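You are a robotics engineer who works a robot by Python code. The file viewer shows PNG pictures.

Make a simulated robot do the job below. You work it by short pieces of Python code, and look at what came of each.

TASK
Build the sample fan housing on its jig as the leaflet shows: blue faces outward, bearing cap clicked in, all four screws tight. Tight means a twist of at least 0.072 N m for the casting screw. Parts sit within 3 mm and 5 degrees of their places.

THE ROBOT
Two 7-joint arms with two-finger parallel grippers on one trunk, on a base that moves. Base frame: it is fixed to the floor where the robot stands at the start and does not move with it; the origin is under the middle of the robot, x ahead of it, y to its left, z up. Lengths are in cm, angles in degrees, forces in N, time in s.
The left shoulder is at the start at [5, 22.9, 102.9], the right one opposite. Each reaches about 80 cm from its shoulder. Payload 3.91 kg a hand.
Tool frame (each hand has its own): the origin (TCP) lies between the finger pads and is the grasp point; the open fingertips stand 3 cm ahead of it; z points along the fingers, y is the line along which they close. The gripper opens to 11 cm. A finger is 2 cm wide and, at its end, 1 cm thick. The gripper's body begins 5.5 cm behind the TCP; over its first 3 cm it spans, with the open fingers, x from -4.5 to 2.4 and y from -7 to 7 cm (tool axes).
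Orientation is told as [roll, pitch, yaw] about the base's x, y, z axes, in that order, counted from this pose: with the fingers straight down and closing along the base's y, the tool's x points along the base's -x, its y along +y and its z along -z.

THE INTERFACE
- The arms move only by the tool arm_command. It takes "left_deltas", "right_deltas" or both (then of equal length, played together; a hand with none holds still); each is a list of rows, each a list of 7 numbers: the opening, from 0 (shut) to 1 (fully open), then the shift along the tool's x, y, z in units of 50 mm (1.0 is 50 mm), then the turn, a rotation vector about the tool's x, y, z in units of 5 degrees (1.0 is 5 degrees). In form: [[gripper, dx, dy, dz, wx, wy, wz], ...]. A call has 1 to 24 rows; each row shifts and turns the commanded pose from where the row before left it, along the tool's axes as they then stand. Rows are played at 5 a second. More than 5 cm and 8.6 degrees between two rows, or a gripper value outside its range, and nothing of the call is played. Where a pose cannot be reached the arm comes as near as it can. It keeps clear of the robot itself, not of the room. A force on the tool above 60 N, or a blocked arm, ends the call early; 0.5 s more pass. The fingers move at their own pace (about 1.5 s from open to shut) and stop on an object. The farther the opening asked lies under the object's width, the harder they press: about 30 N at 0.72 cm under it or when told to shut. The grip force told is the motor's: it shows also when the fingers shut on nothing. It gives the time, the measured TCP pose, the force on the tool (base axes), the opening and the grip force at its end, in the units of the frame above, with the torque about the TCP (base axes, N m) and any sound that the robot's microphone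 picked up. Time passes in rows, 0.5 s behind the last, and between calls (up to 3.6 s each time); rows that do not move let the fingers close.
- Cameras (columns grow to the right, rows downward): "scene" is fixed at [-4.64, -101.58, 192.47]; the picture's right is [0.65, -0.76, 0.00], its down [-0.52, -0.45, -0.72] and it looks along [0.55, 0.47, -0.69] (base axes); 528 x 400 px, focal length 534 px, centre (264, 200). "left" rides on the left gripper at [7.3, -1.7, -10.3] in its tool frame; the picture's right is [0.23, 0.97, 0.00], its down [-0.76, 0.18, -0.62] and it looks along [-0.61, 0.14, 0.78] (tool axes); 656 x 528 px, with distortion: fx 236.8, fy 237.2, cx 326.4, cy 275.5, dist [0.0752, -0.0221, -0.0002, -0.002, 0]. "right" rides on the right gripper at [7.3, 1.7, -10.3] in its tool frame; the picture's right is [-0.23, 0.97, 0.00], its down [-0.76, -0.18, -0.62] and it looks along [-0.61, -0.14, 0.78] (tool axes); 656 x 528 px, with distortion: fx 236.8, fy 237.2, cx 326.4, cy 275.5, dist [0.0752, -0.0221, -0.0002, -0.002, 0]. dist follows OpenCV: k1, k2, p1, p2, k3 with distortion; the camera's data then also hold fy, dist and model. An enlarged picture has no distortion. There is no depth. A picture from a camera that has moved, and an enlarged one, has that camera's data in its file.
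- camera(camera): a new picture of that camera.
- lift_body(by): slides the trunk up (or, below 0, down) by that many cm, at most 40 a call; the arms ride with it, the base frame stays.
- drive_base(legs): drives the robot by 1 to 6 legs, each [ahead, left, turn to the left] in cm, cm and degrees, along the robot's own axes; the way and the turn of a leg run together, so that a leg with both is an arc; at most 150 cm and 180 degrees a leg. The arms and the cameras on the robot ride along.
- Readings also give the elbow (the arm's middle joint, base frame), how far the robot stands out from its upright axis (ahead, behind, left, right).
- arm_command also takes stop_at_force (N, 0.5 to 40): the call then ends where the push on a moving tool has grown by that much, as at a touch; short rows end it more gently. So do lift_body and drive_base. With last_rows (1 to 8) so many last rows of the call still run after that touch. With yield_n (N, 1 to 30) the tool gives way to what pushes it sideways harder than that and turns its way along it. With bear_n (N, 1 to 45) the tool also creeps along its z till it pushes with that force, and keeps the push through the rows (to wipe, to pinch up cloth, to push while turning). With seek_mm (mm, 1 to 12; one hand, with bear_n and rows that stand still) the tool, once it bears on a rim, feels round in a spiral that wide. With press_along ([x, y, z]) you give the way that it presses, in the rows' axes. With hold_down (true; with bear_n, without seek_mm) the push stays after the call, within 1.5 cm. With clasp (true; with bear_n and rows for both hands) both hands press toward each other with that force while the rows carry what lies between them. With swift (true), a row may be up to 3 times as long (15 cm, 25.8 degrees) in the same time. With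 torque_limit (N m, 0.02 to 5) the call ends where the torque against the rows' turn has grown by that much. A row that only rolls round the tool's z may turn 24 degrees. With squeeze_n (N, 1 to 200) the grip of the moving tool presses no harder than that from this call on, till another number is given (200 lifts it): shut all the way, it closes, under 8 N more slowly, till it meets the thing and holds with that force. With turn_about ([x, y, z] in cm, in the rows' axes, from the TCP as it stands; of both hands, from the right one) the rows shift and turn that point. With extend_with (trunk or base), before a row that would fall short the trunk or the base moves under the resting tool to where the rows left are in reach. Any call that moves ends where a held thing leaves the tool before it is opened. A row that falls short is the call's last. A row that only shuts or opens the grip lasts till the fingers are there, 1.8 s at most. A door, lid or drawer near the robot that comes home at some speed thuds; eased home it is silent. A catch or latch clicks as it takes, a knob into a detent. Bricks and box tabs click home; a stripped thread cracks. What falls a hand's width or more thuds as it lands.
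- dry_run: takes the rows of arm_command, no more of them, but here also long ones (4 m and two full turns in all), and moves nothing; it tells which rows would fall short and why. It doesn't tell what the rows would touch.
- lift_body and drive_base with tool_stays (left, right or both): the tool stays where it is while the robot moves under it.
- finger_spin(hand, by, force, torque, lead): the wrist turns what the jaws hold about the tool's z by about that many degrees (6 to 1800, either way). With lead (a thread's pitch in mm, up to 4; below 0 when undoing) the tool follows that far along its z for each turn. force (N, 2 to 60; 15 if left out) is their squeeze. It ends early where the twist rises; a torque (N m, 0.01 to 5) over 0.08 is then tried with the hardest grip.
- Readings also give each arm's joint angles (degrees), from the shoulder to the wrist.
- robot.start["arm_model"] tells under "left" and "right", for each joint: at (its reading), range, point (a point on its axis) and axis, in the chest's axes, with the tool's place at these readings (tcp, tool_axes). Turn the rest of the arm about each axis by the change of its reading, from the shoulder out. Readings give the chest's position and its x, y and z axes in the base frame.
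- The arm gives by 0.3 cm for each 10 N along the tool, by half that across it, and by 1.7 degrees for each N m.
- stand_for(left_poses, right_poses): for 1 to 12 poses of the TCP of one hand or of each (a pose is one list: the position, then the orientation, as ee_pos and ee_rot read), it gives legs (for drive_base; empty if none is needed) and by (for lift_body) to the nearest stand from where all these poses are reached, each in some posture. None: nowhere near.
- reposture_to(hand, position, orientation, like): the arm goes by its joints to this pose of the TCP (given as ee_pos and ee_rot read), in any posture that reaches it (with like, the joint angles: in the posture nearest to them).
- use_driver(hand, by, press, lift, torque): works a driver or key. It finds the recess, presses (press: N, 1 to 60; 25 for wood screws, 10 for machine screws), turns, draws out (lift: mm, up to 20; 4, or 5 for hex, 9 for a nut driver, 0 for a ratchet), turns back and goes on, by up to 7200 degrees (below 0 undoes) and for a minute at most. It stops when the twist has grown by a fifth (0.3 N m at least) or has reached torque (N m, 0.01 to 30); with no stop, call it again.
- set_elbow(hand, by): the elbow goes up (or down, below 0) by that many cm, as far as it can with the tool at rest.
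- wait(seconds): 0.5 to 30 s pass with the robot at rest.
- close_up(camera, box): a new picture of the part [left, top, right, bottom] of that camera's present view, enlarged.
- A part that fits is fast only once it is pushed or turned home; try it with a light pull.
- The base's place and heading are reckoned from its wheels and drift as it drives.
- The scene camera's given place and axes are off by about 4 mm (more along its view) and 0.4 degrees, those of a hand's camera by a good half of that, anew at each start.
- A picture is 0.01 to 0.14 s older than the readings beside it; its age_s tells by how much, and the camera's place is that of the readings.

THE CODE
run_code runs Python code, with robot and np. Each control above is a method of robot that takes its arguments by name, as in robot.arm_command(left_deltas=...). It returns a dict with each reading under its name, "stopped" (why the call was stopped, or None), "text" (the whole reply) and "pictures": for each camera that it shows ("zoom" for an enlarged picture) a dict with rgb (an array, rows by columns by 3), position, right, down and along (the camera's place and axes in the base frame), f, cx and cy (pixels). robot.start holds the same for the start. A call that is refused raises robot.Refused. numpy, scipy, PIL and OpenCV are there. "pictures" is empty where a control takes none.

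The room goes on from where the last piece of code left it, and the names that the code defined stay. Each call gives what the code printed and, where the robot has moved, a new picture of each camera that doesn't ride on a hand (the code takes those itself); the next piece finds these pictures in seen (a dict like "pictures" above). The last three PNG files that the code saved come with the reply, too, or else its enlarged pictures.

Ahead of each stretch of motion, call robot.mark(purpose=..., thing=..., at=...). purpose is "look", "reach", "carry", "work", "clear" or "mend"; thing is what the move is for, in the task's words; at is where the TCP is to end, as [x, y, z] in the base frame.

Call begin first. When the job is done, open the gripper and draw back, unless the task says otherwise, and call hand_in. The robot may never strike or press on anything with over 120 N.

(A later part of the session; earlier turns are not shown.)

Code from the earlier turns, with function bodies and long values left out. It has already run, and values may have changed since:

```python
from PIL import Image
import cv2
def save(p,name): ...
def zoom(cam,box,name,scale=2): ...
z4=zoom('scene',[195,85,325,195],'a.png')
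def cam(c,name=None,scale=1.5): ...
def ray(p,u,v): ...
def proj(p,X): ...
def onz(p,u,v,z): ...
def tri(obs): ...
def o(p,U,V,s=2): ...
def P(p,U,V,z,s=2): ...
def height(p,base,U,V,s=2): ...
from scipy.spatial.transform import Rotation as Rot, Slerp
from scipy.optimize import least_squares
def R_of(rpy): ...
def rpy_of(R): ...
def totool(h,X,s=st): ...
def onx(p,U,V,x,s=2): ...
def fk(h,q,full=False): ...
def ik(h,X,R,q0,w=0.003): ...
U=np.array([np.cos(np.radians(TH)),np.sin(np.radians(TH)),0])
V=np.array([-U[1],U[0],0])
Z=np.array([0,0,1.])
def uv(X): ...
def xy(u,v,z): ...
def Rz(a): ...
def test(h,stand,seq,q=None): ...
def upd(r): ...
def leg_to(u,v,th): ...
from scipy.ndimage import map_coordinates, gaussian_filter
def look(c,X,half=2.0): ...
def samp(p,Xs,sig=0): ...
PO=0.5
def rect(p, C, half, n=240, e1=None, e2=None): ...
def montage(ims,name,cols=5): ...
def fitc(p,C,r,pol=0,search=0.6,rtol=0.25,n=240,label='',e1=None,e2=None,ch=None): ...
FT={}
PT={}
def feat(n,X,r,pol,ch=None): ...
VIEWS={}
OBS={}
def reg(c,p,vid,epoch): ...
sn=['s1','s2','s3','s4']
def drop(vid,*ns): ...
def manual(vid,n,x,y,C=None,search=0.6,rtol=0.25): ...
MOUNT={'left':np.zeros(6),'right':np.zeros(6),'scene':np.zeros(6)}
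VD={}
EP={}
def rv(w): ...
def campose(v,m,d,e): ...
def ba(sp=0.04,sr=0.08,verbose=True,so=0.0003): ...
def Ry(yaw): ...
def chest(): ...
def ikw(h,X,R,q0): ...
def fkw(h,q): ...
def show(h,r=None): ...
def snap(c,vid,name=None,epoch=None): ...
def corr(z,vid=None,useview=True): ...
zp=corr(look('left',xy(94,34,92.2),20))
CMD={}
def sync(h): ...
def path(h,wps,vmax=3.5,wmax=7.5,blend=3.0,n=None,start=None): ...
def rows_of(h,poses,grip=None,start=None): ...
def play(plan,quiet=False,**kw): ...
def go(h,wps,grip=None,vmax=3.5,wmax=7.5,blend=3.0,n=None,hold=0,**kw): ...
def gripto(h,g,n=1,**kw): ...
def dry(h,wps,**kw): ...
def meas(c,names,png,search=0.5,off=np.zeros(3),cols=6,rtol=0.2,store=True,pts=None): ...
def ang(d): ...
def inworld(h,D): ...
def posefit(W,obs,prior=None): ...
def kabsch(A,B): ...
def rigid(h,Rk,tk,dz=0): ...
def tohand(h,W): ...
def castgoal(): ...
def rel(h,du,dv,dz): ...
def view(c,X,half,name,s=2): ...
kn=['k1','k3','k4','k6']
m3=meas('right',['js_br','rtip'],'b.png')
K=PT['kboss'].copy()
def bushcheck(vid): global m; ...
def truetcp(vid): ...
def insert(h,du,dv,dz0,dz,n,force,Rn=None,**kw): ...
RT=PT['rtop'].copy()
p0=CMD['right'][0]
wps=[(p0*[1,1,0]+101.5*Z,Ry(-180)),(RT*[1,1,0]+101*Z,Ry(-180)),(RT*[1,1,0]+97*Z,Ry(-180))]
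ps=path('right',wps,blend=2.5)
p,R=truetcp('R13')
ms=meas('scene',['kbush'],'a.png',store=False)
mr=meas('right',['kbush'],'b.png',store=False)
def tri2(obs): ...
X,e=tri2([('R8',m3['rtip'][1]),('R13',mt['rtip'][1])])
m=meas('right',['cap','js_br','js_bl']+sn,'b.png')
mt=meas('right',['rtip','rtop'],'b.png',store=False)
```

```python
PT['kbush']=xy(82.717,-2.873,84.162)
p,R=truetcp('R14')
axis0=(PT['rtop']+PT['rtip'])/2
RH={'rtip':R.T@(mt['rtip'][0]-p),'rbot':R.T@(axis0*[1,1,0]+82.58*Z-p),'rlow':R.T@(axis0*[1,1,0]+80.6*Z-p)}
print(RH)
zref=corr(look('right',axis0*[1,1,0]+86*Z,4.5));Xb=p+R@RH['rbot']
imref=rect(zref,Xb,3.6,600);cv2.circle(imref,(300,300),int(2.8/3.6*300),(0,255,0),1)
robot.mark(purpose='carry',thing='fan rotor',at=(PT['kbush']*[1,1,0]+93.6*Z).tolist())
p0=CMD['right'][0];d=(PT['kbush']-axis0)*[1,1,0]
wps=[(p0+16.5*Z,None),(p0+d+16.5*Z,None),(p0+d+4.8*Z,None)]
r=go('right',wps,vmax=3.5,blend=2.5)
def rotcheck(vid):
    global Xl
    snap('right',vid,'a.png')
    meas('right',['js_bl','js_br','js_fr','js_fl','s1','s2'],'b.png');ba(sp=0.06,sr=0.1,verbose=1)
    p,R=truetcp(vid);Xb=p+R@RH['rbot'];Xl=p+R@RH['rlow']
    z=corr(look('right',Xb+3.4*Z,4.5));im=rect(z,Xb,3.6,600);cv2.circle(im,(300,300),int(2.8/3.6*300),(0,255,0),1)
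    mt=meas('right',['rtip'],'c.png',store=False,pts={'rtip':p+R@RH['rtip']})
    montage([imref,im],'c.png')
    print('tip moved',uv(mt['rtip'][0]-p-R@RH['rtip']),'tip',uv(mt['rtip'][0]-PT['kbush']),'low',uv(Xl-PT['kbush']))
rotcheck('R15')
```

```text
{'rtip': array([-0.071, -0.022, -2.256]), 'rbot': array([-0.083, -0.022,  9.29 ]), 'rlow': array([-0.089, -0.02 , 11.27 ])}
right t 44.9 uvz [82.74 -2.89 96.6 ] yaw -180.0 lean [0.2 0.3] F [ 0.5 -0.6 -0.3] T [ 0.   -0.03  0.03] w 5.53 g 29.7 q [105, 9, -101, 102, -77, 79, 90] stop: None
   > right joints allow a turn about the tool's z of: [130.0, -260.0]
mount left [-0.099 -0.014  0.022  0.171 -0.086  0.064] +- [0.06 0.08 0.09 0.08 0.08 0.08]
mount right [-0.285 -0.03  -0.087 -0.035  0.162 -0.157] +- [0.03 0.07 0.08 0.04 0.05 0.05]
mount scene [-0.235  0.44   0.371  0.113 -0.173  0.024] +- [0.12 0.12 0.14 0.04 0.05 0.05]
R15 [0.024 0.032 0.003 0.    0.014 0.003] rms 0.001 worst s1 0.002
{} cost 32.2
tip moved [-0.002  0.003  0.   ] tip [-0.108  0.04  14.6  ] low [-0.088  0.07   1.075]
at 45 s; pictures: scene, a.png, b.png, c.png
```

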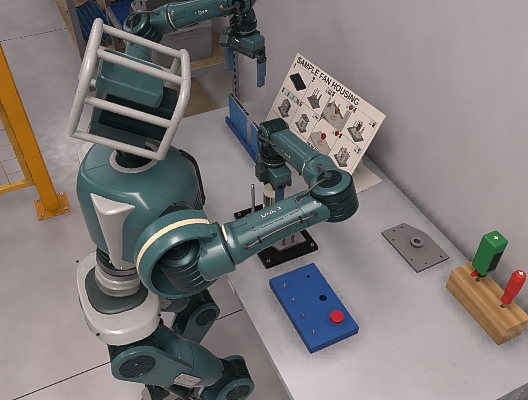

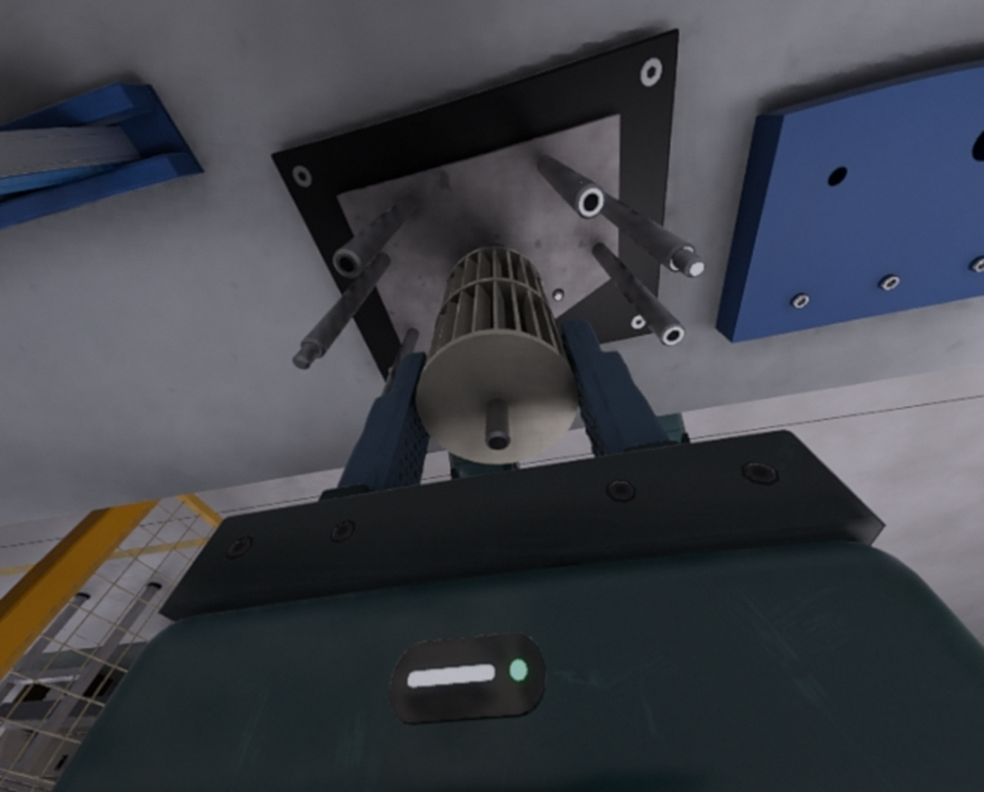

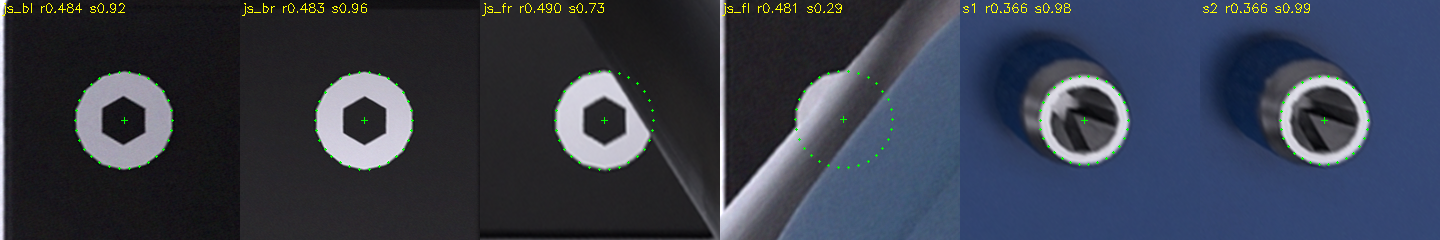

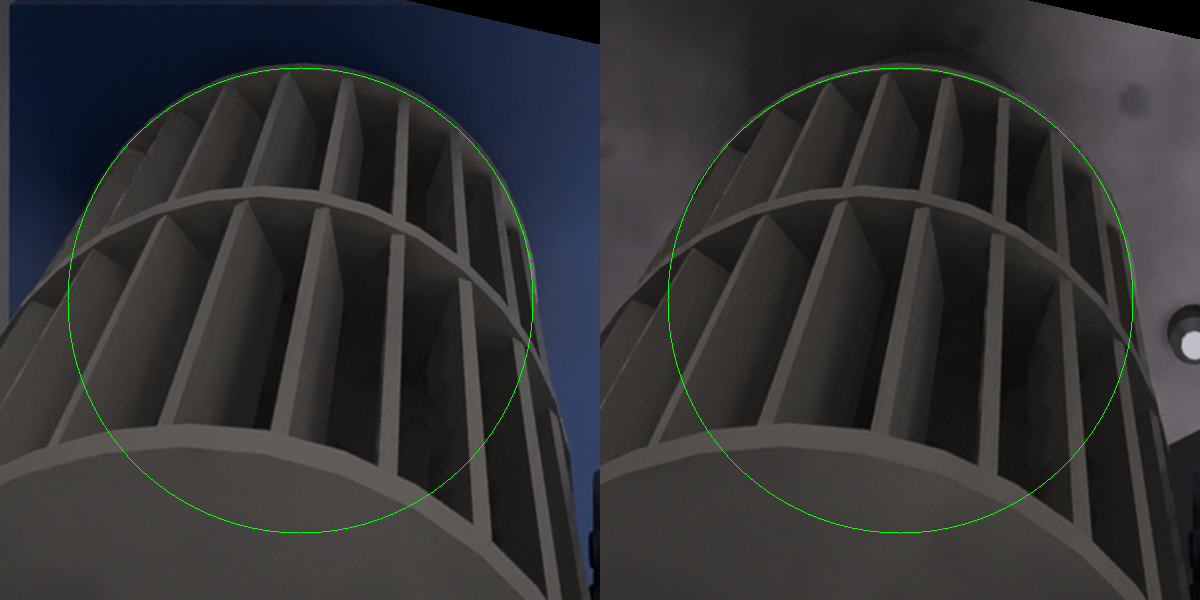

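```python
r=insert('right',0.05,-0.05,0.3,3.4,9,5)
rotcheck('R16')
z=view('scene',PT['kbush'],5,'b.png')
```

```text
right t 47.7 uvz [82.79 -2.92 93.49] yaw -180.0 lean [0.1 0.3] F [-0.2  0.4  0.9] T [0.02 0.06 0.01] w 5.53 g 29.6 q [102, 9, -103, 102, -80, 76, 91] stop: stopped in row 10 (right hand): the force on the tool changed by as much as was asked; the commanded pose now lies on the row's line, as far along as the tool got
   > right joints allow a turn about the tool's z of: [80.0, -260.0]
   > stopped in row 10 (right hand): the force on the tool changed by as much as was asked; the commanded pose now lies on the row's line, as far along as the tool got
mount left [-0.1   -0.014  0.023  0.171 -0.087  0.064] +- [0.06 0.08 0.09 0.08 0.08 0.08]
mount right [-0.285 -0.029 -0.087 -0.036  0.163 -0.157] +- [0.03 0.07 0.08 0.04 0.05 0.05]
mount scene [-0.237  0.44   0.373  0.113 -0.172  0.025] +- [0.12 0.12 0.14 0.04 0.05 0.05]
R16 [-0.009  0.015 -0.002  0.005  0.011  0.035] rms 0.000 worst js_bl 0.000
{} cost 32.4
tip moved [-0.003  0.003 -0.   ] tip [-0.01  -0.035 11.564] low [-0.005  0.001 -1.961]
at 48 s; pictures: scene, a.png, c.png, b.png
```

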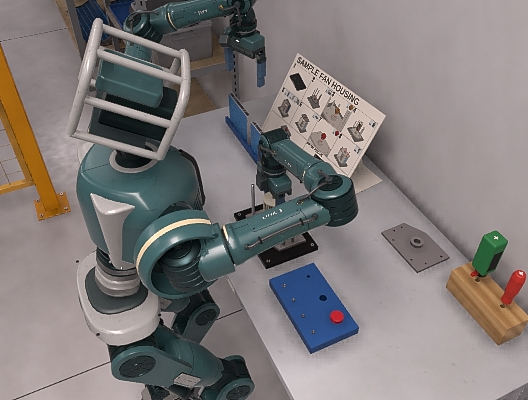

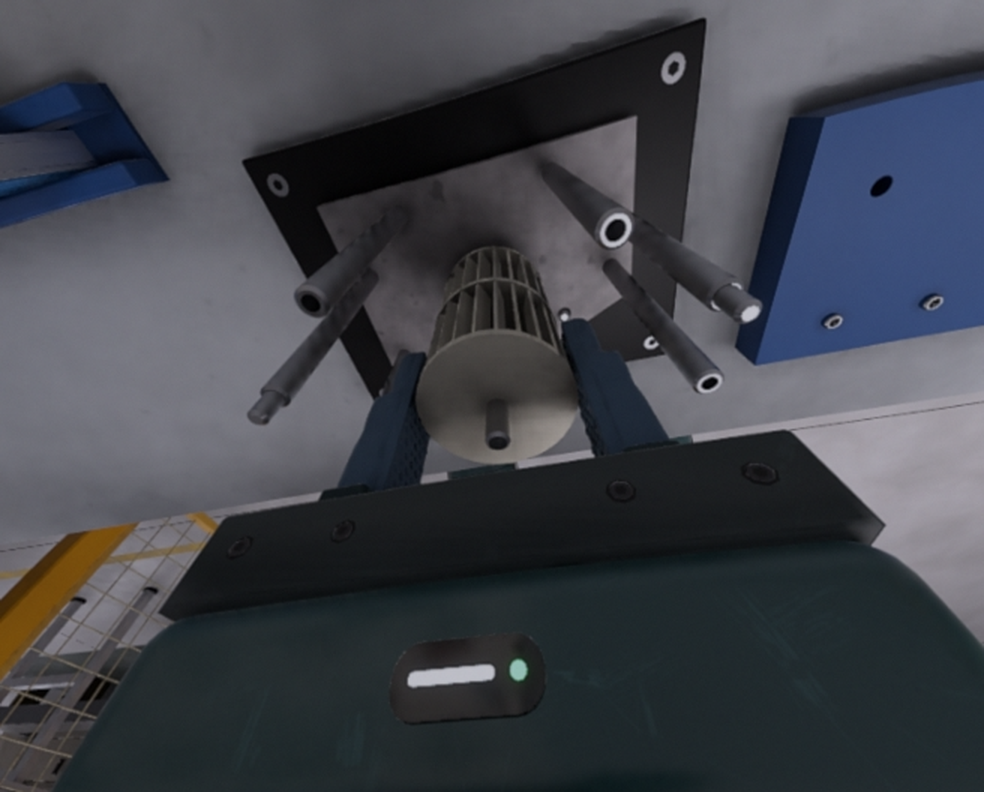

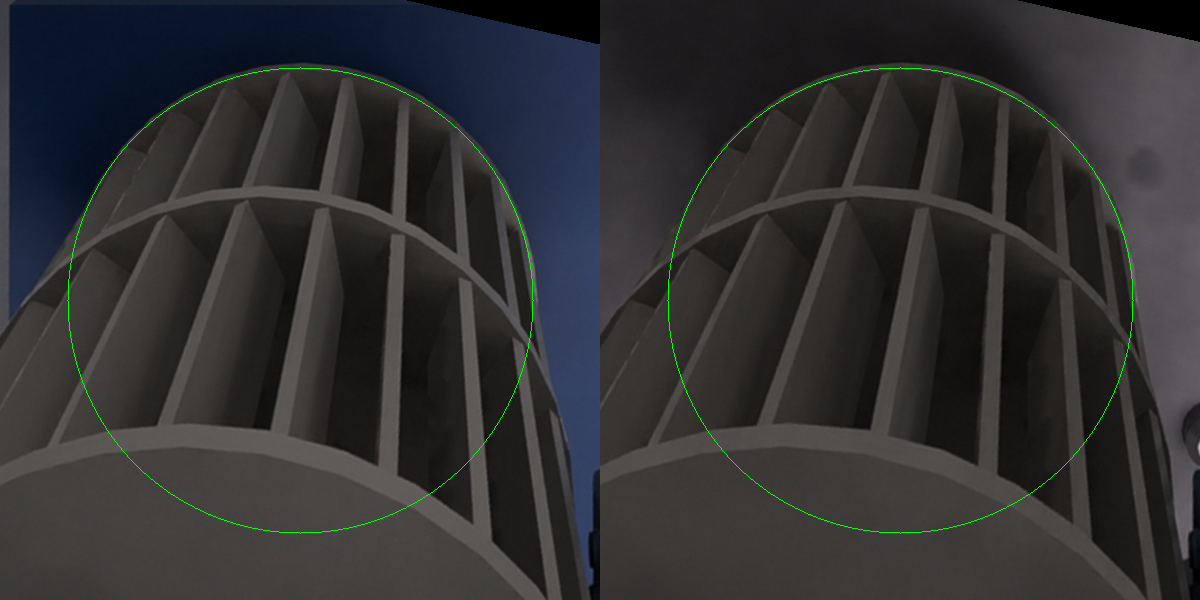

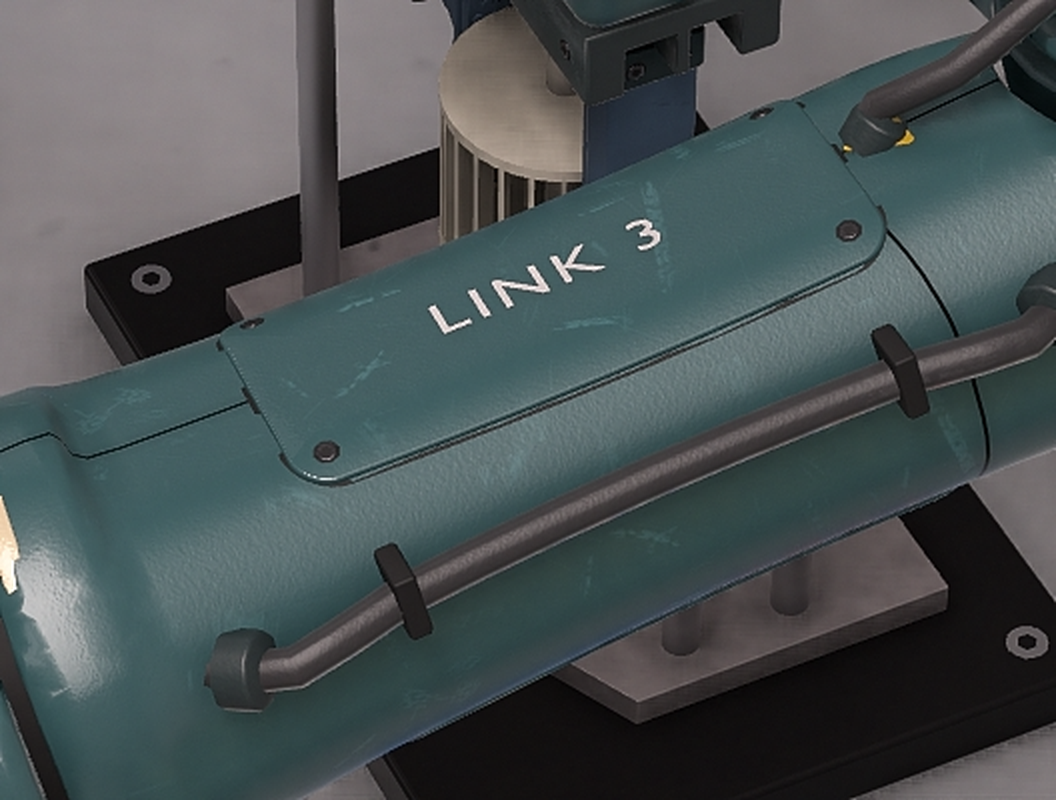

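```python
mk=meas('right',['k1','k3','k6'],'a.png',store=False)
KW={n:mk[n][0] for n in mk}
for n in mk: print(n,uv(mk[n][0]))
Rk,tk=kabsch([PT['t'+n[1]] for n in mk]+[PT['t1']+Z],[KW[n] for n in mk]+[KW['k1']+Z])
for i in range(1,7): print(i,uv(Rk@PT['t%d'%i]+tk))
for i in(2,5): feat('k%d'%i,Rk@PT['t%d'%i]+tk+1.1*Z,0.17,1)
KW['k4']=Rk@PT['t4']+tk;KW['k2']=Rk@PT['t2']+tk;KW['k5']=Rk@PT['t5']+tk
mk2=meas('right',['k2','k5'],'a.png',store=False)
for n in mk2: print(n,uv(mk2[n][0]),mk2[n][2:])
snap('left','L3');meas('left',['js_bl','t1','t2','t3'],'a.png');ba(sp=0.06,sr=0.1,verbose=1)
def box_edges(w,t,h):
    # local: x along width, y thickness, z up, origin top centre. returns (A,B,normal1,normal2)
    E=[]
    for zc,nz in((0,1),(-h,-1)):
        for s in(-1,1):
            E.append(([-w/2,s*t/2,zc],[w/2,s*t/2,zc],[0,s,0],[0,0,nz]));E.append(([s*w/2,-t/2,zc],[s*w/2,t/2,zc],[s,0,0],[0,0,nz]))
    for a in(-1,1):
        for b in(-1,1): E.append(([a*w/2,b*t/2,0],[a*w/2,b*t/2,-h],[a,0,0],[0,b,0]))
    return [[np.array(x,float) for x in e] for e in E]
def fitbox(zs,c,R,dims,png,free=(1e-3,1e-3,1e-3),bottom=True,vfrac=1.0,rng=(0.3,0.15,0.08,0.05),prior=(1,1,1,3,3,3)):
    x=np.zeros(9);dims=np.array(dims,float)
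    G=[gaussian_filter(np.log(z['rgb'].astype(float)+15),(1,1,0)) for z in zs]
    def pts(x,sel):
        E=box_edges(*(dims+x[6:]));Rr=rv(x[3:6])@R
        return np.array([c+x[:3]+Rr@(E[i][0]*(1-s)+E[i][1]*s) for i,s in sel])
    for rg in rng:
        data=[]
        for z,g in zip(zs,G):
            E=box_edges(*(dims+x[6:]));Rr=rv(x[3:6])@R;cl=Rr.T@(z['position']-c-x[:3]);sel=[]
            for i,(A,B,n1,n2) in enumerate(E):
                if (cl-A)@n1<=0 and (cl-A)@n2<=0: continue
                if not bottom and 4<=i<8: continue
                Ln=np.linalg.norm(B-A);sel+=[(i,s*(vfrac if i>=8 else 1)) for s in np.linspace(0.12/Ln,1-0.12/Ln,int(max(10,Ln*3)))]
            X=pts(x,sel);q=proj(z,X);q2=proj(z,pts(x,[(i,s+.001) for i,s in sel]));t=q2-q;t/=np.linalg.norm(t,axis=1)[:,None];nn=np.stack([-t[:,1],t[:,0]],1)
            ppc=z['f']/((X-z['position'])@z['along']);H,W=g.shape[:2]
            dd=np.linspace(-1,1,61)[None]*np.maximum(rg*ppc,2)[:,None];S=q[:,None]+dd[...,None]*nn[:,None]
            f=lambda S:np.stack([map_coordinates(g[...,k],[S[...,1]-PO,S[...,0]-PO],order=1,mode='nearest') for k in range(3)],-1)
            gr=np.linalg.norm(f(S+.7*nn[:,None])-f(S-.7*nn[:,None]),axis=-1);j=(gr*(1-0.3*np.linspace(-1,1,61)**2)).argmax(1);k=np.arange(len(j))
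            ok=(j>1)&(j<59)&(gr[k,j]>0.04)&(q[:,0]>4)&(q[:,0]<W-4)&(q[:,1]>4)&(q[:,1]<H-4)
            data.append((z,[s for s,o_ in zip(sel,ok) if o_],S[k,j][ok],nn[ok],ppc[ok]))
        def res(x): return np.concatenate([((proj(z,pts(x,sel))-Q)*nn).sum(1)/ppc/0.02 for z,sel,Q,nn,ppc in data])
        fs=max(1,rg/0.06)
        def rob(x):
            r=res(x);return np.r_[np.sign(r)*fs*np.sqrt(np.log1p((r/fs)**2)),x/np.r_[prior,free]]
        x=least_squares(rob,x,x_scale=np.r_[prior,free]).x
    r=res(x);print('inliers %.2f'%(abs(r)<1).mean(),len(r))
    ims=[]
    for z,sel,Q,nn,ppc in data:
        im=cv2.resize(np.clip(z['rgb']*1.4,0,255).astype(np.uint8),None,fx=1.5,fy=1.5,interpolation=cv2.INTER_CUBIC)
        for a in Q: cv2.circle(im,tuple(np.round(a*1.5-.5).astype(int).tolist()),1,(255,0,0),-1)
        for a in proj(z,pts(x,sel)): cv2.circle(im,tuple(np.round(a*1.5-.5).astype(int).tolist()),1,(0,255,0),-1)
        ims.append(np.pad(im,((0,792-im.shape[0]),(0,0),(0,0))))
    Image.fromarray(np.hstack(ims)).save(png)
    return c+x[:3],rv(x[3:6])@R,dims+x[6:]
RP=np.stack([V,-U,Z],1) # panel axes in the rack: y = blue side
def rotuv(R,R0): return uv(np.degrees(Rot.from_matrix(R@R0.T).as_rotvec()))
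PAN={}
for nm,vc,w,png in(('small',18.95,5.4,'a.png'),('med',29.5,8.4,'b.png'),('big',44.5,15.15,'c.png')):
    c=xy(93.9,vc,92.2)
    zs=[corr(look('left',c-3*Z,max(6,w*.7))) if nm!='big' else corr(zp),corr(look('scene',c-4*Z,6))]
    PAN[nm]=fitbox(zs,c,RP,(w,1.52,12),png,free=(.3,.1,1e-3),bottom=False,vfrac=0.7,rng=(.5,.3,.15,.08,.05))
    print(nm,uv(PAN[nm][0]),rotuv(PAN[nm][1],RP),PAN[nm][2])
```

```text
k1 [87.611 -6.837 94.356]
k3 [82.514 -9.644 94.357]
k6 [87.601  1.17  94.358]
1 [87.613 -6.838 94.356]
2 [85.312 -9.64  94.356]
3 [82.513 -9.64  94.356]
4 [79.794  3.965 94.36 ]
5 [84.995  3.966 94.359]
6 [87.598  1.166 94.358]
k2 [85.313 -9.643 95.456] (np.float64(0.9399218931003943), np.float64(0.18330549894525364))
k5 [85.163  3.715 95.459] (np.float64(0.34519012543701827), np.float64(0.13713042640664755))
mount left [-0.108 -0.018  0.015  0.179 -0.097  0.067] +- [0.06 0.08 0.09 0.07 0.07 0.07]
mount right [-0.286 -0.03  -0.084 -0.036  0.165 -0.16 ] +- [0.03 0.07 0.08 0.04 0.05 0.05]
mount scene [-0.236  0.446  0.356  0.114 -0.174  0.023] +- [0.12 0.12 0.14 0.04 0.05 0.05]
L3 [-0.009 -0.028 -0.003 -0.025  0.02  -0.025] rms 0.003 worst t3 0.004
{} cost 32.8
inliers 0.59 153
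small [93.778 18.652 92.968] [0.064 0.529 2.214] [ 5.608  1.49  12.   ]
inliers 0.59 235
med [93.499 29.365 92.151] [ 0.675 -0.605  4.789] [ 8.025  1.305 12.   ]
inliers 0.43 382
big [93.328 43.796 92.652] [-2.02   2.879 -0.968] [15.468  1.352 12.   ]
at 48 s; pictures: a.png, b.png, c.png
```

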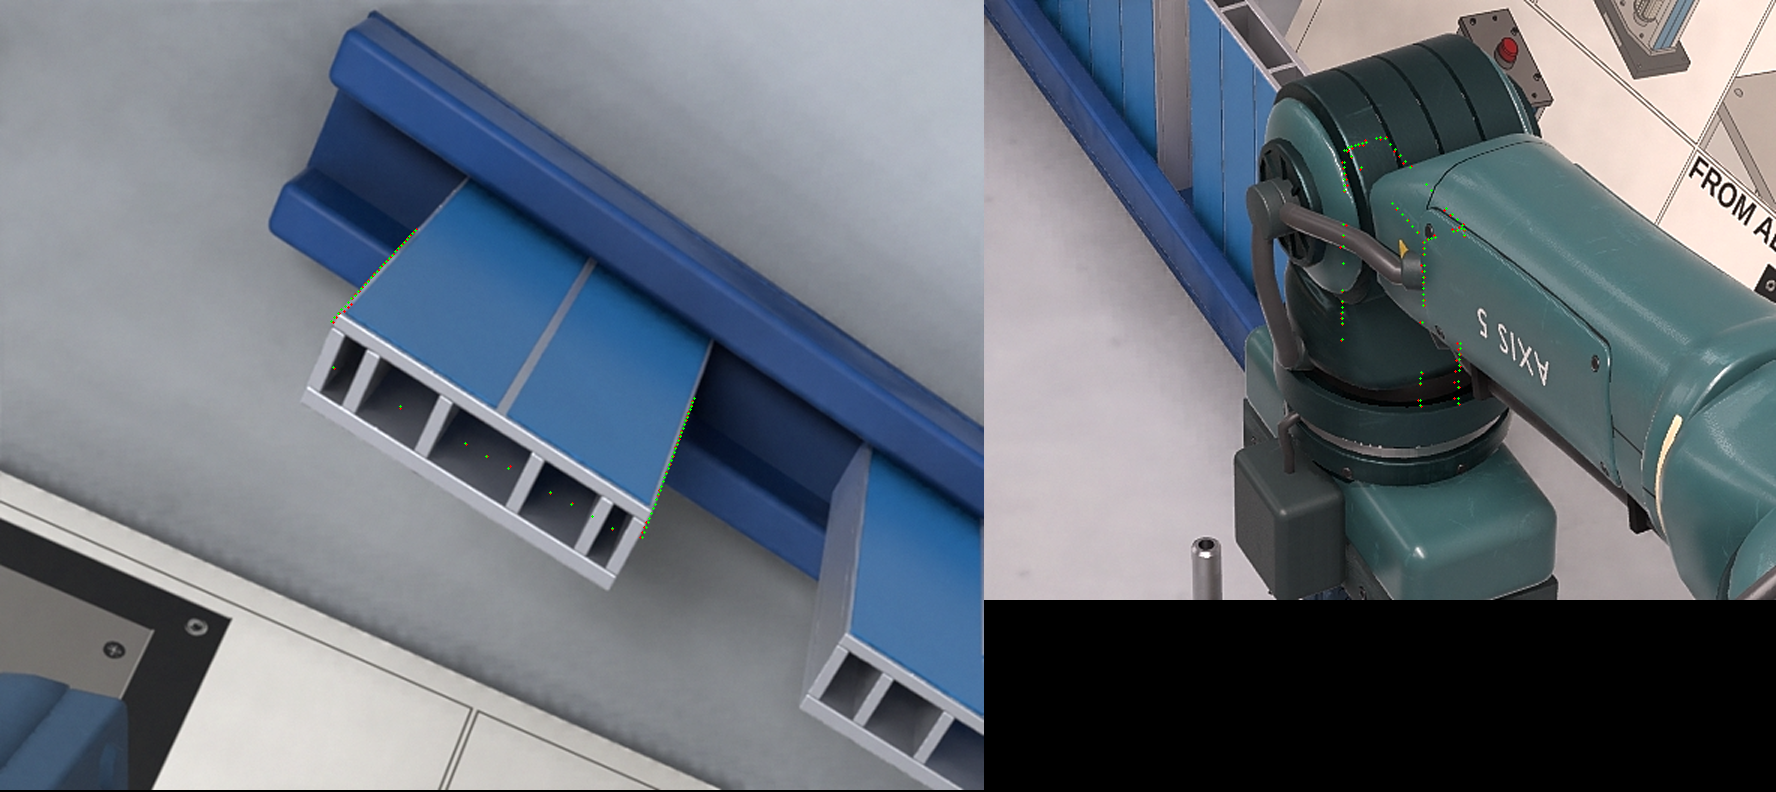

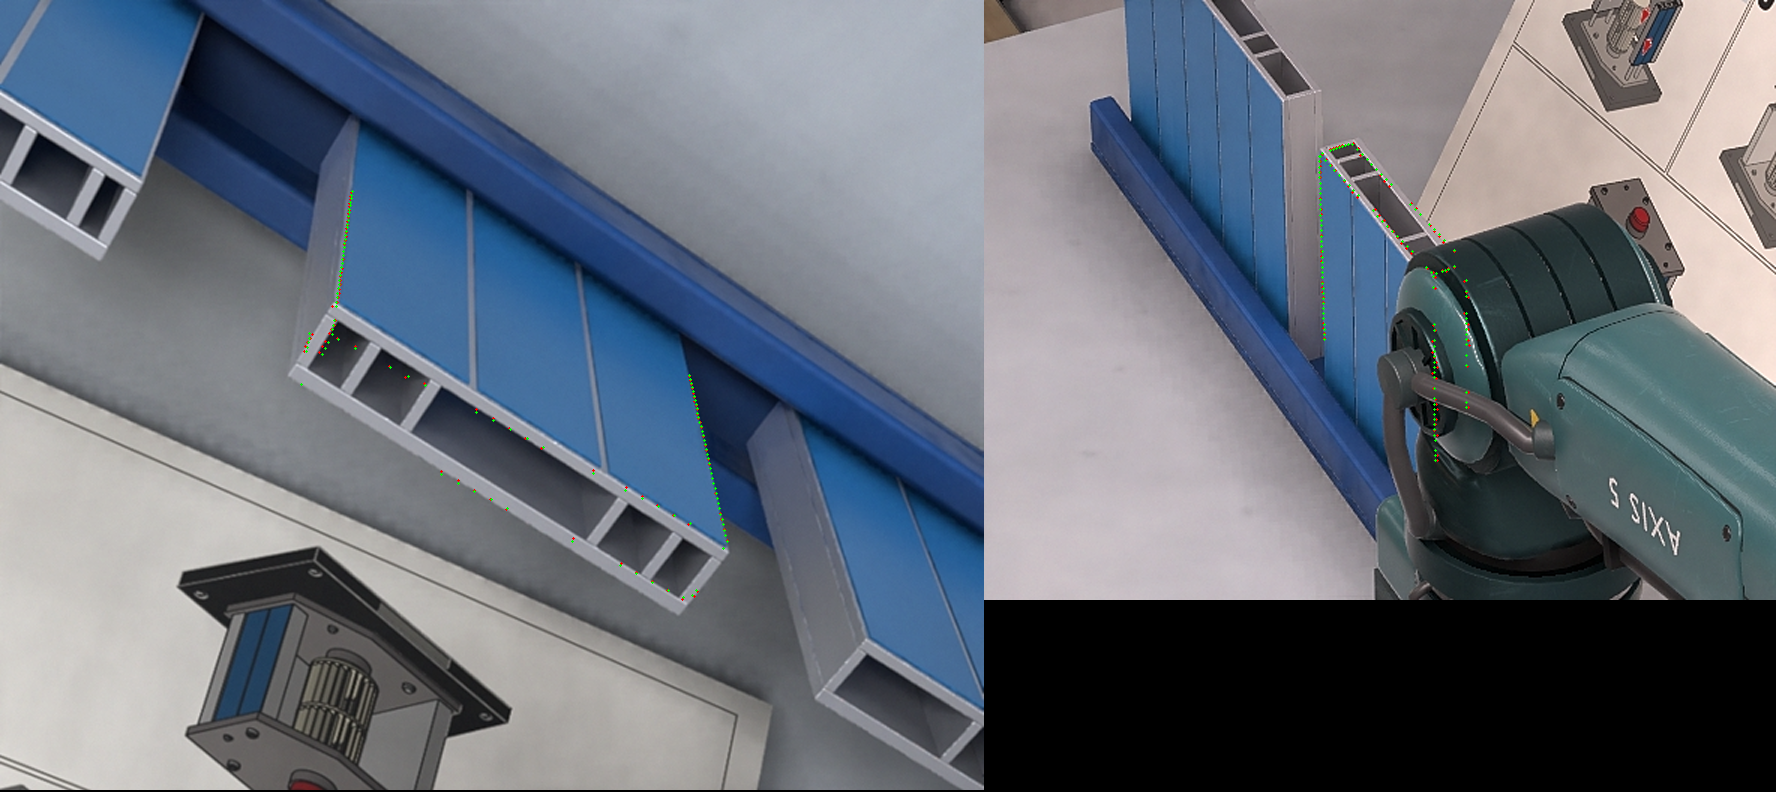

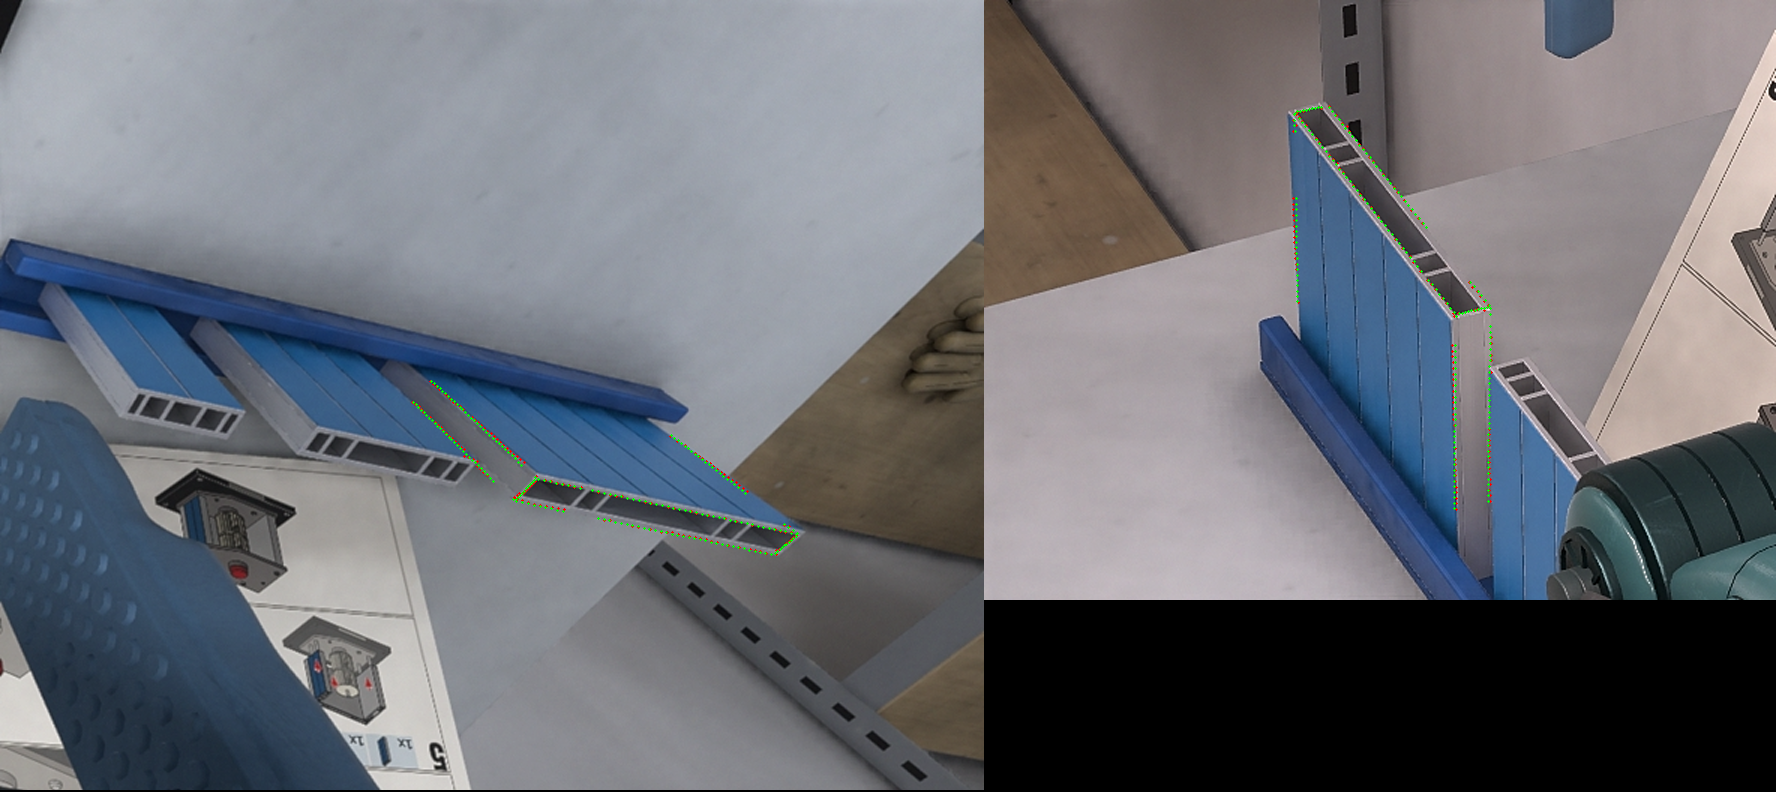

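```python
z4c=corr(dict(z4,vid='S'));zpc=corr(zp)
za=corr(look('left',xy(93.9,18.95,89.2),6));zb=corr(look('left',xy(93.9,29.5,89.2),6))
D={'small':[(z4c,2,[(637,492),(580,420),(612,410),(669,483)]),(zpc,1.5,[(137,388),(245,408),(226,438),(118,415)]),(za,1.5,[(337,315),(652,513),(610,590),(302,400)])],
'med':[(z4c,2,[(543,372),(461,270),(491,260),(574,362)]),(zpc,1.5,[(316,426),(478,459),(457,485),(297,453)]),(zb,1.5,[(335,303),(729,548),(682,614),(289,374)])],
'big':[(z4c,2,[(431,229),(299,62),(328,53),(461,220)]),(zpc,1.5,[(535,474),(801,531),(778,554),(514,500)])]}
for nm,png in zip(D,('a.png','b.png','c.png')):
    C=[]
    for i in range(4):
        X,e=tri([o(z,*q[i],s) for z,s,q in D[nm]]);C.append(X);print(nm,uv(X),e)
    C=np.array(C);c=C.mean(0);w=(C[1]+C[2]-C[0]-C[3])@V/2
    PAN[nm]=fitbox([d[0] for d in D[nm]],c,RP,(w,1.52,12),png,free=(.1,.05,1e-3),bottom=False,vfrac=0.55,rng=(.1,.08,.05),prior=(.3,.3,.3,.5,.5,.5))
    print(nm,uv(PAN[nm][0]),rotuv(PAN[nm][1],RP),PAN[nm][2])
```

```text
small [92.551 15.993 92.407] [0.013, 0.033, 0.037]
small [92.542 21.379 92.301] [0.057, 0.121, 0.073]
small [94.045 21.373 92.349] [0.039, 0.056, 0.021]
small [94.03  15.987 92.32 ] [0.051, 0.069, 0.03]
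inliers 0.63 398
small [93.296 18.689 92.36 ] [ 0.065 -0.027 -0.16 ] [ 5.377  1.566 12.   ]
med [92.571 25.011 92.337] [0.045, 0.059, 0.016]
med [92.512 33.341 92.324] [0.035, 0.053, 0.02]
med [94.011 33.417 92.331] [0.022, 0.064, 0.042]
med [94.015 24.968 92.424] [0.044, 0.06, 0.021]
inliers 0.64 471
med [93.372 29.252 92.217] [-0.652  0.477 -0.321] [ 8.357  1.579 12.   ]
big [92.3   35.862 92.949] [0.037, 0.037]
big [92.747 52.095 92.038] [0.05, 0.05]
big [93.806 51.023 92.85 ] [0.049, 0.049]
big [93.852 36.114 92.811] [0.023, 0.023]
inliers 0.61 356
big [93.177 43.792 92.625] [-0.186 -0.017 -0.206] [15.203  1.574 12.   ]
at 48 s; pictures: c.png
```

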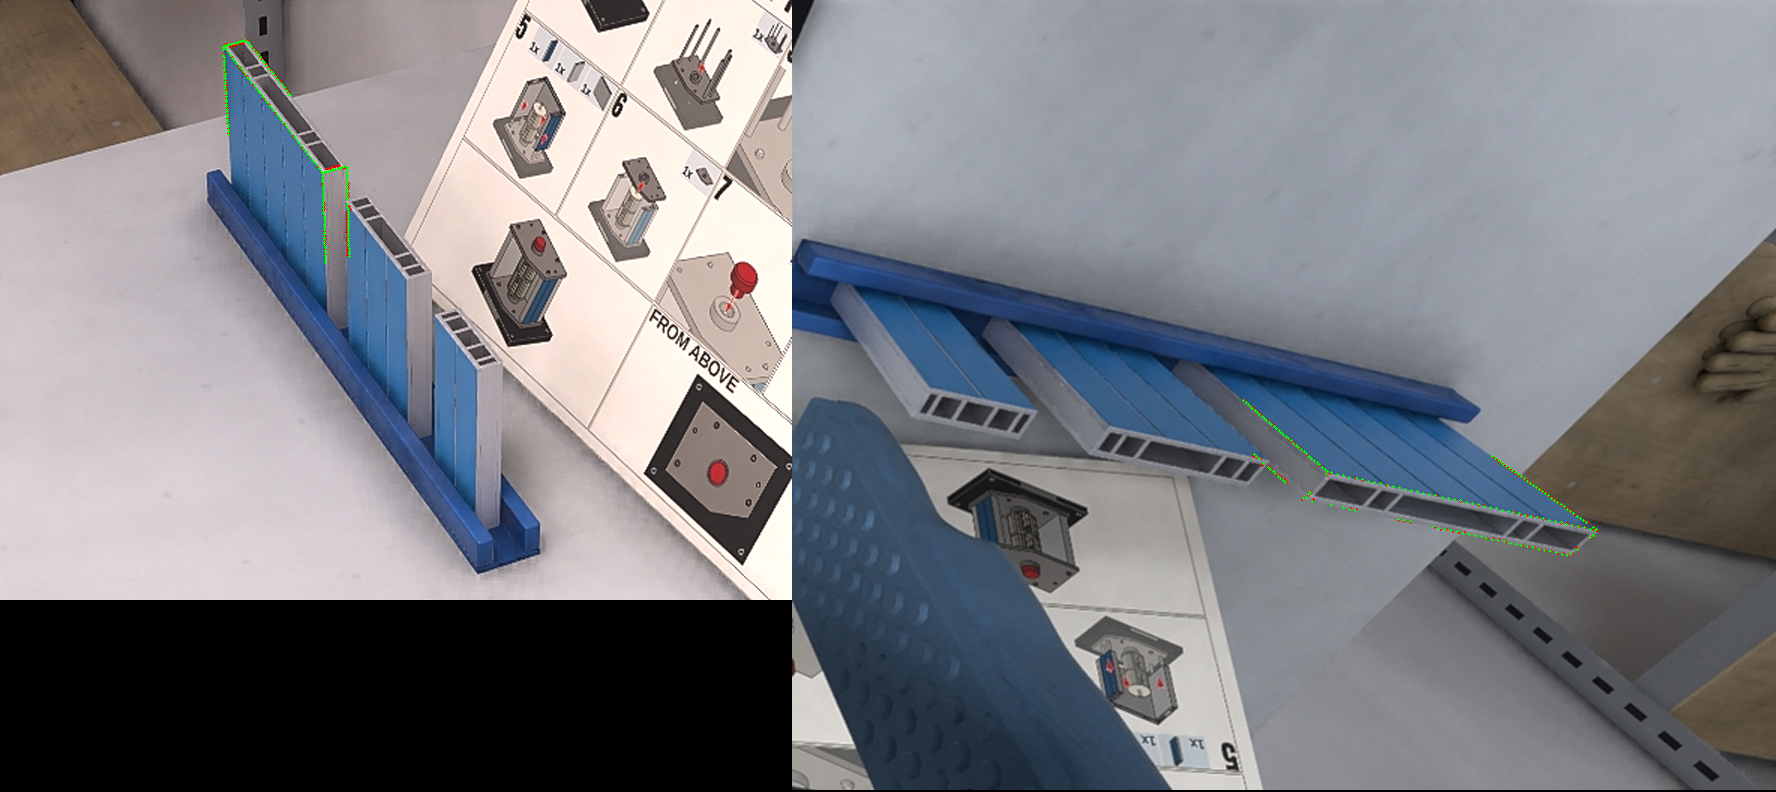

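```python
PAN={'small':(xy(93.29,18.69,92.34),RP,np.array([5.4,1.53,12])),'med':(xy(93.3,29.19,92.34),RP,np.array([8.4,1.53,12])),'big':(xy(93.33,44.0,92.34),RP,np.array([15.2,1.53,12]))}
robot.mark(purpose='clear',thing='fan rotor',at=xy(98,-36,99).tolist())
r=gripto('right',0.63)
p0=CMD['right'][0]
pr=path('right',[(p0*[1,1,0]+102*Z,None),(xy(86,-14,102),Ry(-160)),(xy(98,-36,99),Ry(-90))],blend=3)
c=PAN['small'][0]
pl=path('left',[(c+9*Z,Ry(89.9)),(c+5*Z,Ry(89.9))],blend=2,n=len(pr))
robot.mark(purpose='reach',thing='narrow side panel',at=c.tolist())
r=play({'right':(pr,0.63),'left':(pl,list(np.linspace(1,0.3,10)))})
snap('left','L4','a.png');snap('right','R17','b.png')
z=view('scene',xy(83,-3,89),10,'c.png')
```

```text
right t 48.3 uvz [82.85 -2.93 93.45] yaw -180.0 lean [0.1 0.3] F [-0.8  0.6  0.3] T [-0.04  0.02  0.01] w 6.92 g 0.0 q [102, 9, -103, 102, -80, 76, 91] stop: None
   > right_mean force: [-0.09, 0.15, 0.04]
   > right joints allow a turn about the tool's z of: [80.0, -260.0]
right t 52.2 uvz [ 98.08 -36.04  98.96] yaw -89.7 lean [-0.1 -0.3] F [0.2 0.2 0. ] T [ 0.03 -0.03  0.  ] w 6.92 g 0.0 q [100, 49, -96, 84, -84, 92, -56] stop: None
   > left joints allow a turn about the tool's z of: [130.0, -220.0]
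   > right joints allow a turn about the tool's z of: [230.0, -110.0]
left t 52.2 uvz [93.25 18.24 97.43] yaw 89.5 lean [0.  0.1] F [0.2 0.7 0.2] T [ 0.04 -0.01  0.03] w 3.28 g 0.0 q [116, 48, -118, 100, -75, 79, -44] stop: None
   > left joints allow a turn about the tool's z of: [130.0, -220.0]
   > right joints allow a turn about the tool's z of: [230.0, -110.0]
at 52 s; pictures: scene, a.png, b.png, c.png
```

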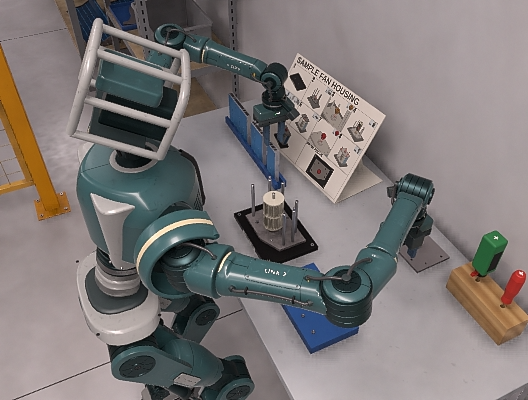

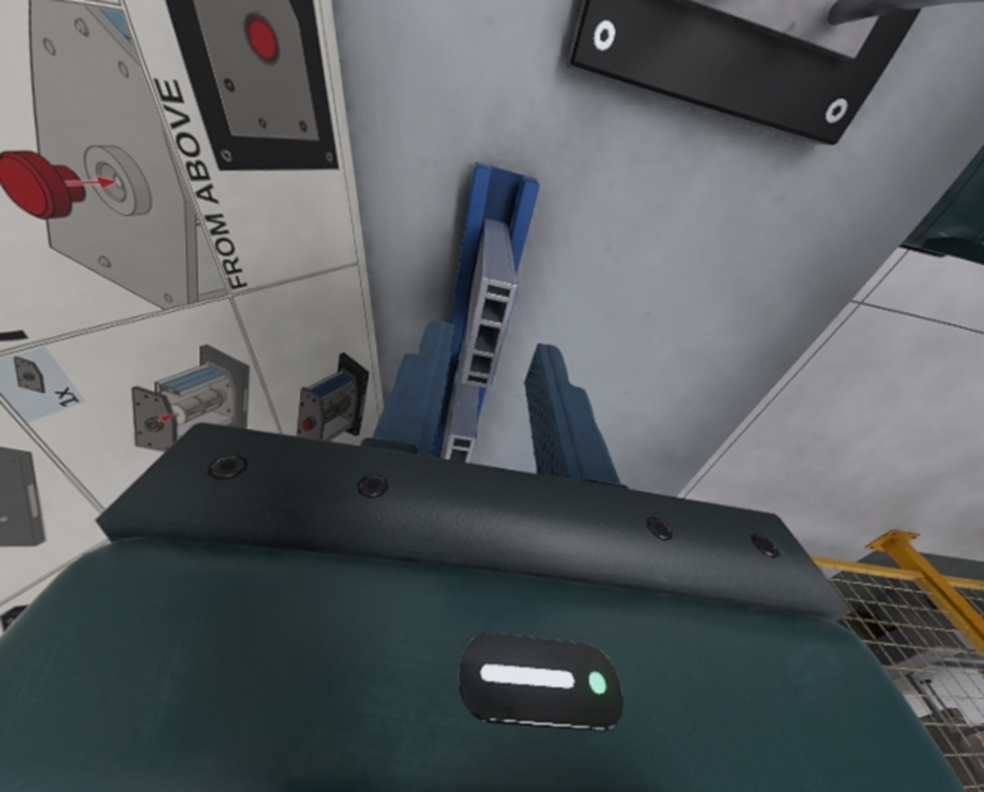

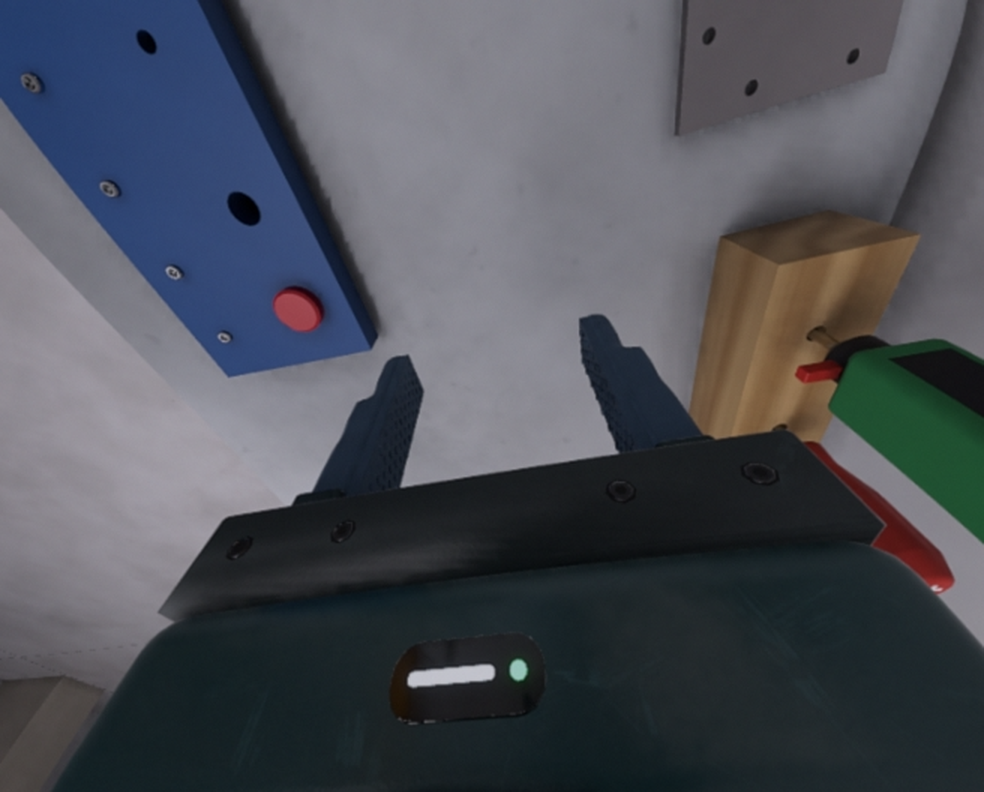

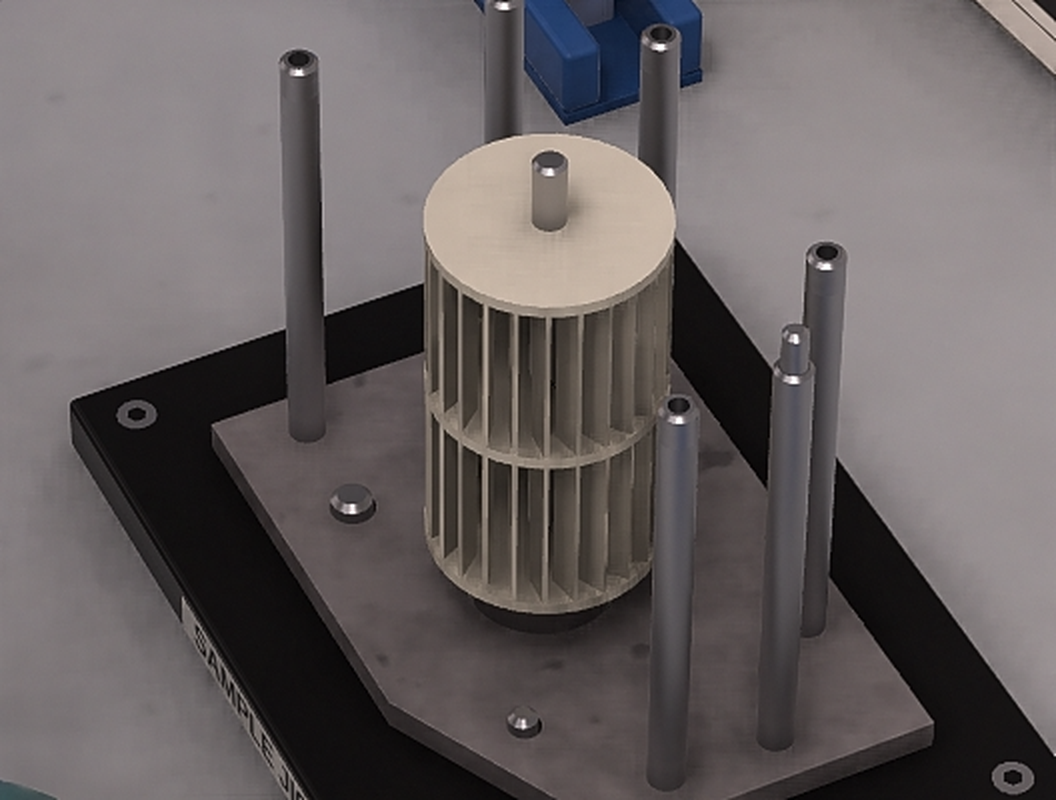

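```python
meas('left',['js_bl','js_fl'],'a.png');meas('right',sn+['cap','t4','t5','t6'],'a.png');ba(sp=0.06,sr=0.1,verbose=2)
p,R=truetcp('L4');print(uv(p),np.degrees(uv(R[:,2])),ang(R[:,1])-90)
zd17=view('right',xy(118,-44.4,90),4.5,'c.png')
c=PAN['small'][0];d=uv(c-p)
r=go('left',[(rel('left',d[0],d[1],d[2]-0.3)[0],Ry(90.2))],n=4)
r=gripto('left',0.0)
snap('left','L5','a.png');meas('left',['js_bl','js_fl'],'b.png');ba(sp=0.06,sr=0.1,verbose=1)
p,R=truetcp('L5');print(uv(p),np.degrees(uv(R[:,2])),ang(R[:,1])-90)
zs=[corr(look('left',c-3*Z,4.5)),corr(look('scene',c-4*Z,6))]
c1,R1_,d1=fitbox(zs,c,RP,PAN['small'][2],'b.png',free=(.05,.05,1e-3),bottom=False,vfrac=0.75,rng=(.12,.08,.05),prior=(.3,.3,.3,1,1,1))
print(uv(c1),rotuv(R1_,RP),d1)
```

```text
mount left [-0.112  0.001  0.042  0.175 -0.122  0.087] +- [0.05 0.08 0.09 0.07 0.06 0.06]
mount right [-0.28  -0.031 -0.094 -0.033  0.149 -0.145] +- [0.02 0.07 0.08 0.04 0.05 0.05]
mount scene [-0.26   0.448  0.404  0.119 -0.158  0.032] +- [0.11 0.12 0.13 0.04 0.05 0.04]
L4 [-0.004  0.043 -0.003  0.033 -0.002 -0.038] rms 0.000 worst js_fl 0.000
R17 [ 0.021 -0.012 -0.005  0.033  0.023 -0.026] rms 0.002 worst s3 0.003
{} cost 34.5
[93.12  18.389 97.41 ] [ -0.101   0.031 -57.296] 89.59748220816923
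left t 53.4 uvz [93.55 18.54 91.98] yaw 90.2 lean [ 0.  -0.1] F [-0.1 -0.1  0. ] T [-0.02  0.   -0.02] w 3.28 g 0.1 q [110, 48, -121, 100, -79, 72, -43] stop: None
   > left joints allow a turn about the tool's z of: [130.0, -220.0]
left t 54.1 uvz [93.51 18.54 92.  ] yaw 90.1 lean [-0.1 -0.1] F [ 0.1  0.3 -0.4] T [-0.01  0.02  0.01] w 1.59 g 30.0 q [110, 48, -121, 100, -79, 72, -43] stop: None
   > left_mean force: [-0.22, 0.4, 0.27]
   > left joints allow a turn about the tool's z of: [130.0, -220.0]
mount left [-0.108 -0.001  0.034  0.173 -0.117  0.087] +- [0.04 0.08 0.09 0.07 0.06 0.06]
mount right [-0.282 -0.032 -0.092 -0.033  0.149 -0.146] +- [0.02 0.07 0.08 0.04 0.05 0.04]
mount scene [-0.262  0.45   0.388  0.119 -0.159  0.032] +- [0.11 0.12 0.13 0.04 0.04 0.04]
L5 [-0.012 -0.015  0.008 -0.009  0.014  0.012] rms 0.000 worst js_fl 0.000
{} cost 34.6
[93.468 18.673 92.13 ] [ -0.115  -0.022 -57.296] -269.99517265145823
inliers 0.71 201
[93.262 18.763 92.392] [-0.51   0.072  2.165] [ 5.58   1.435 12.   ]
at 54 s; pictures: scene, c.png, a.png, b.png
```

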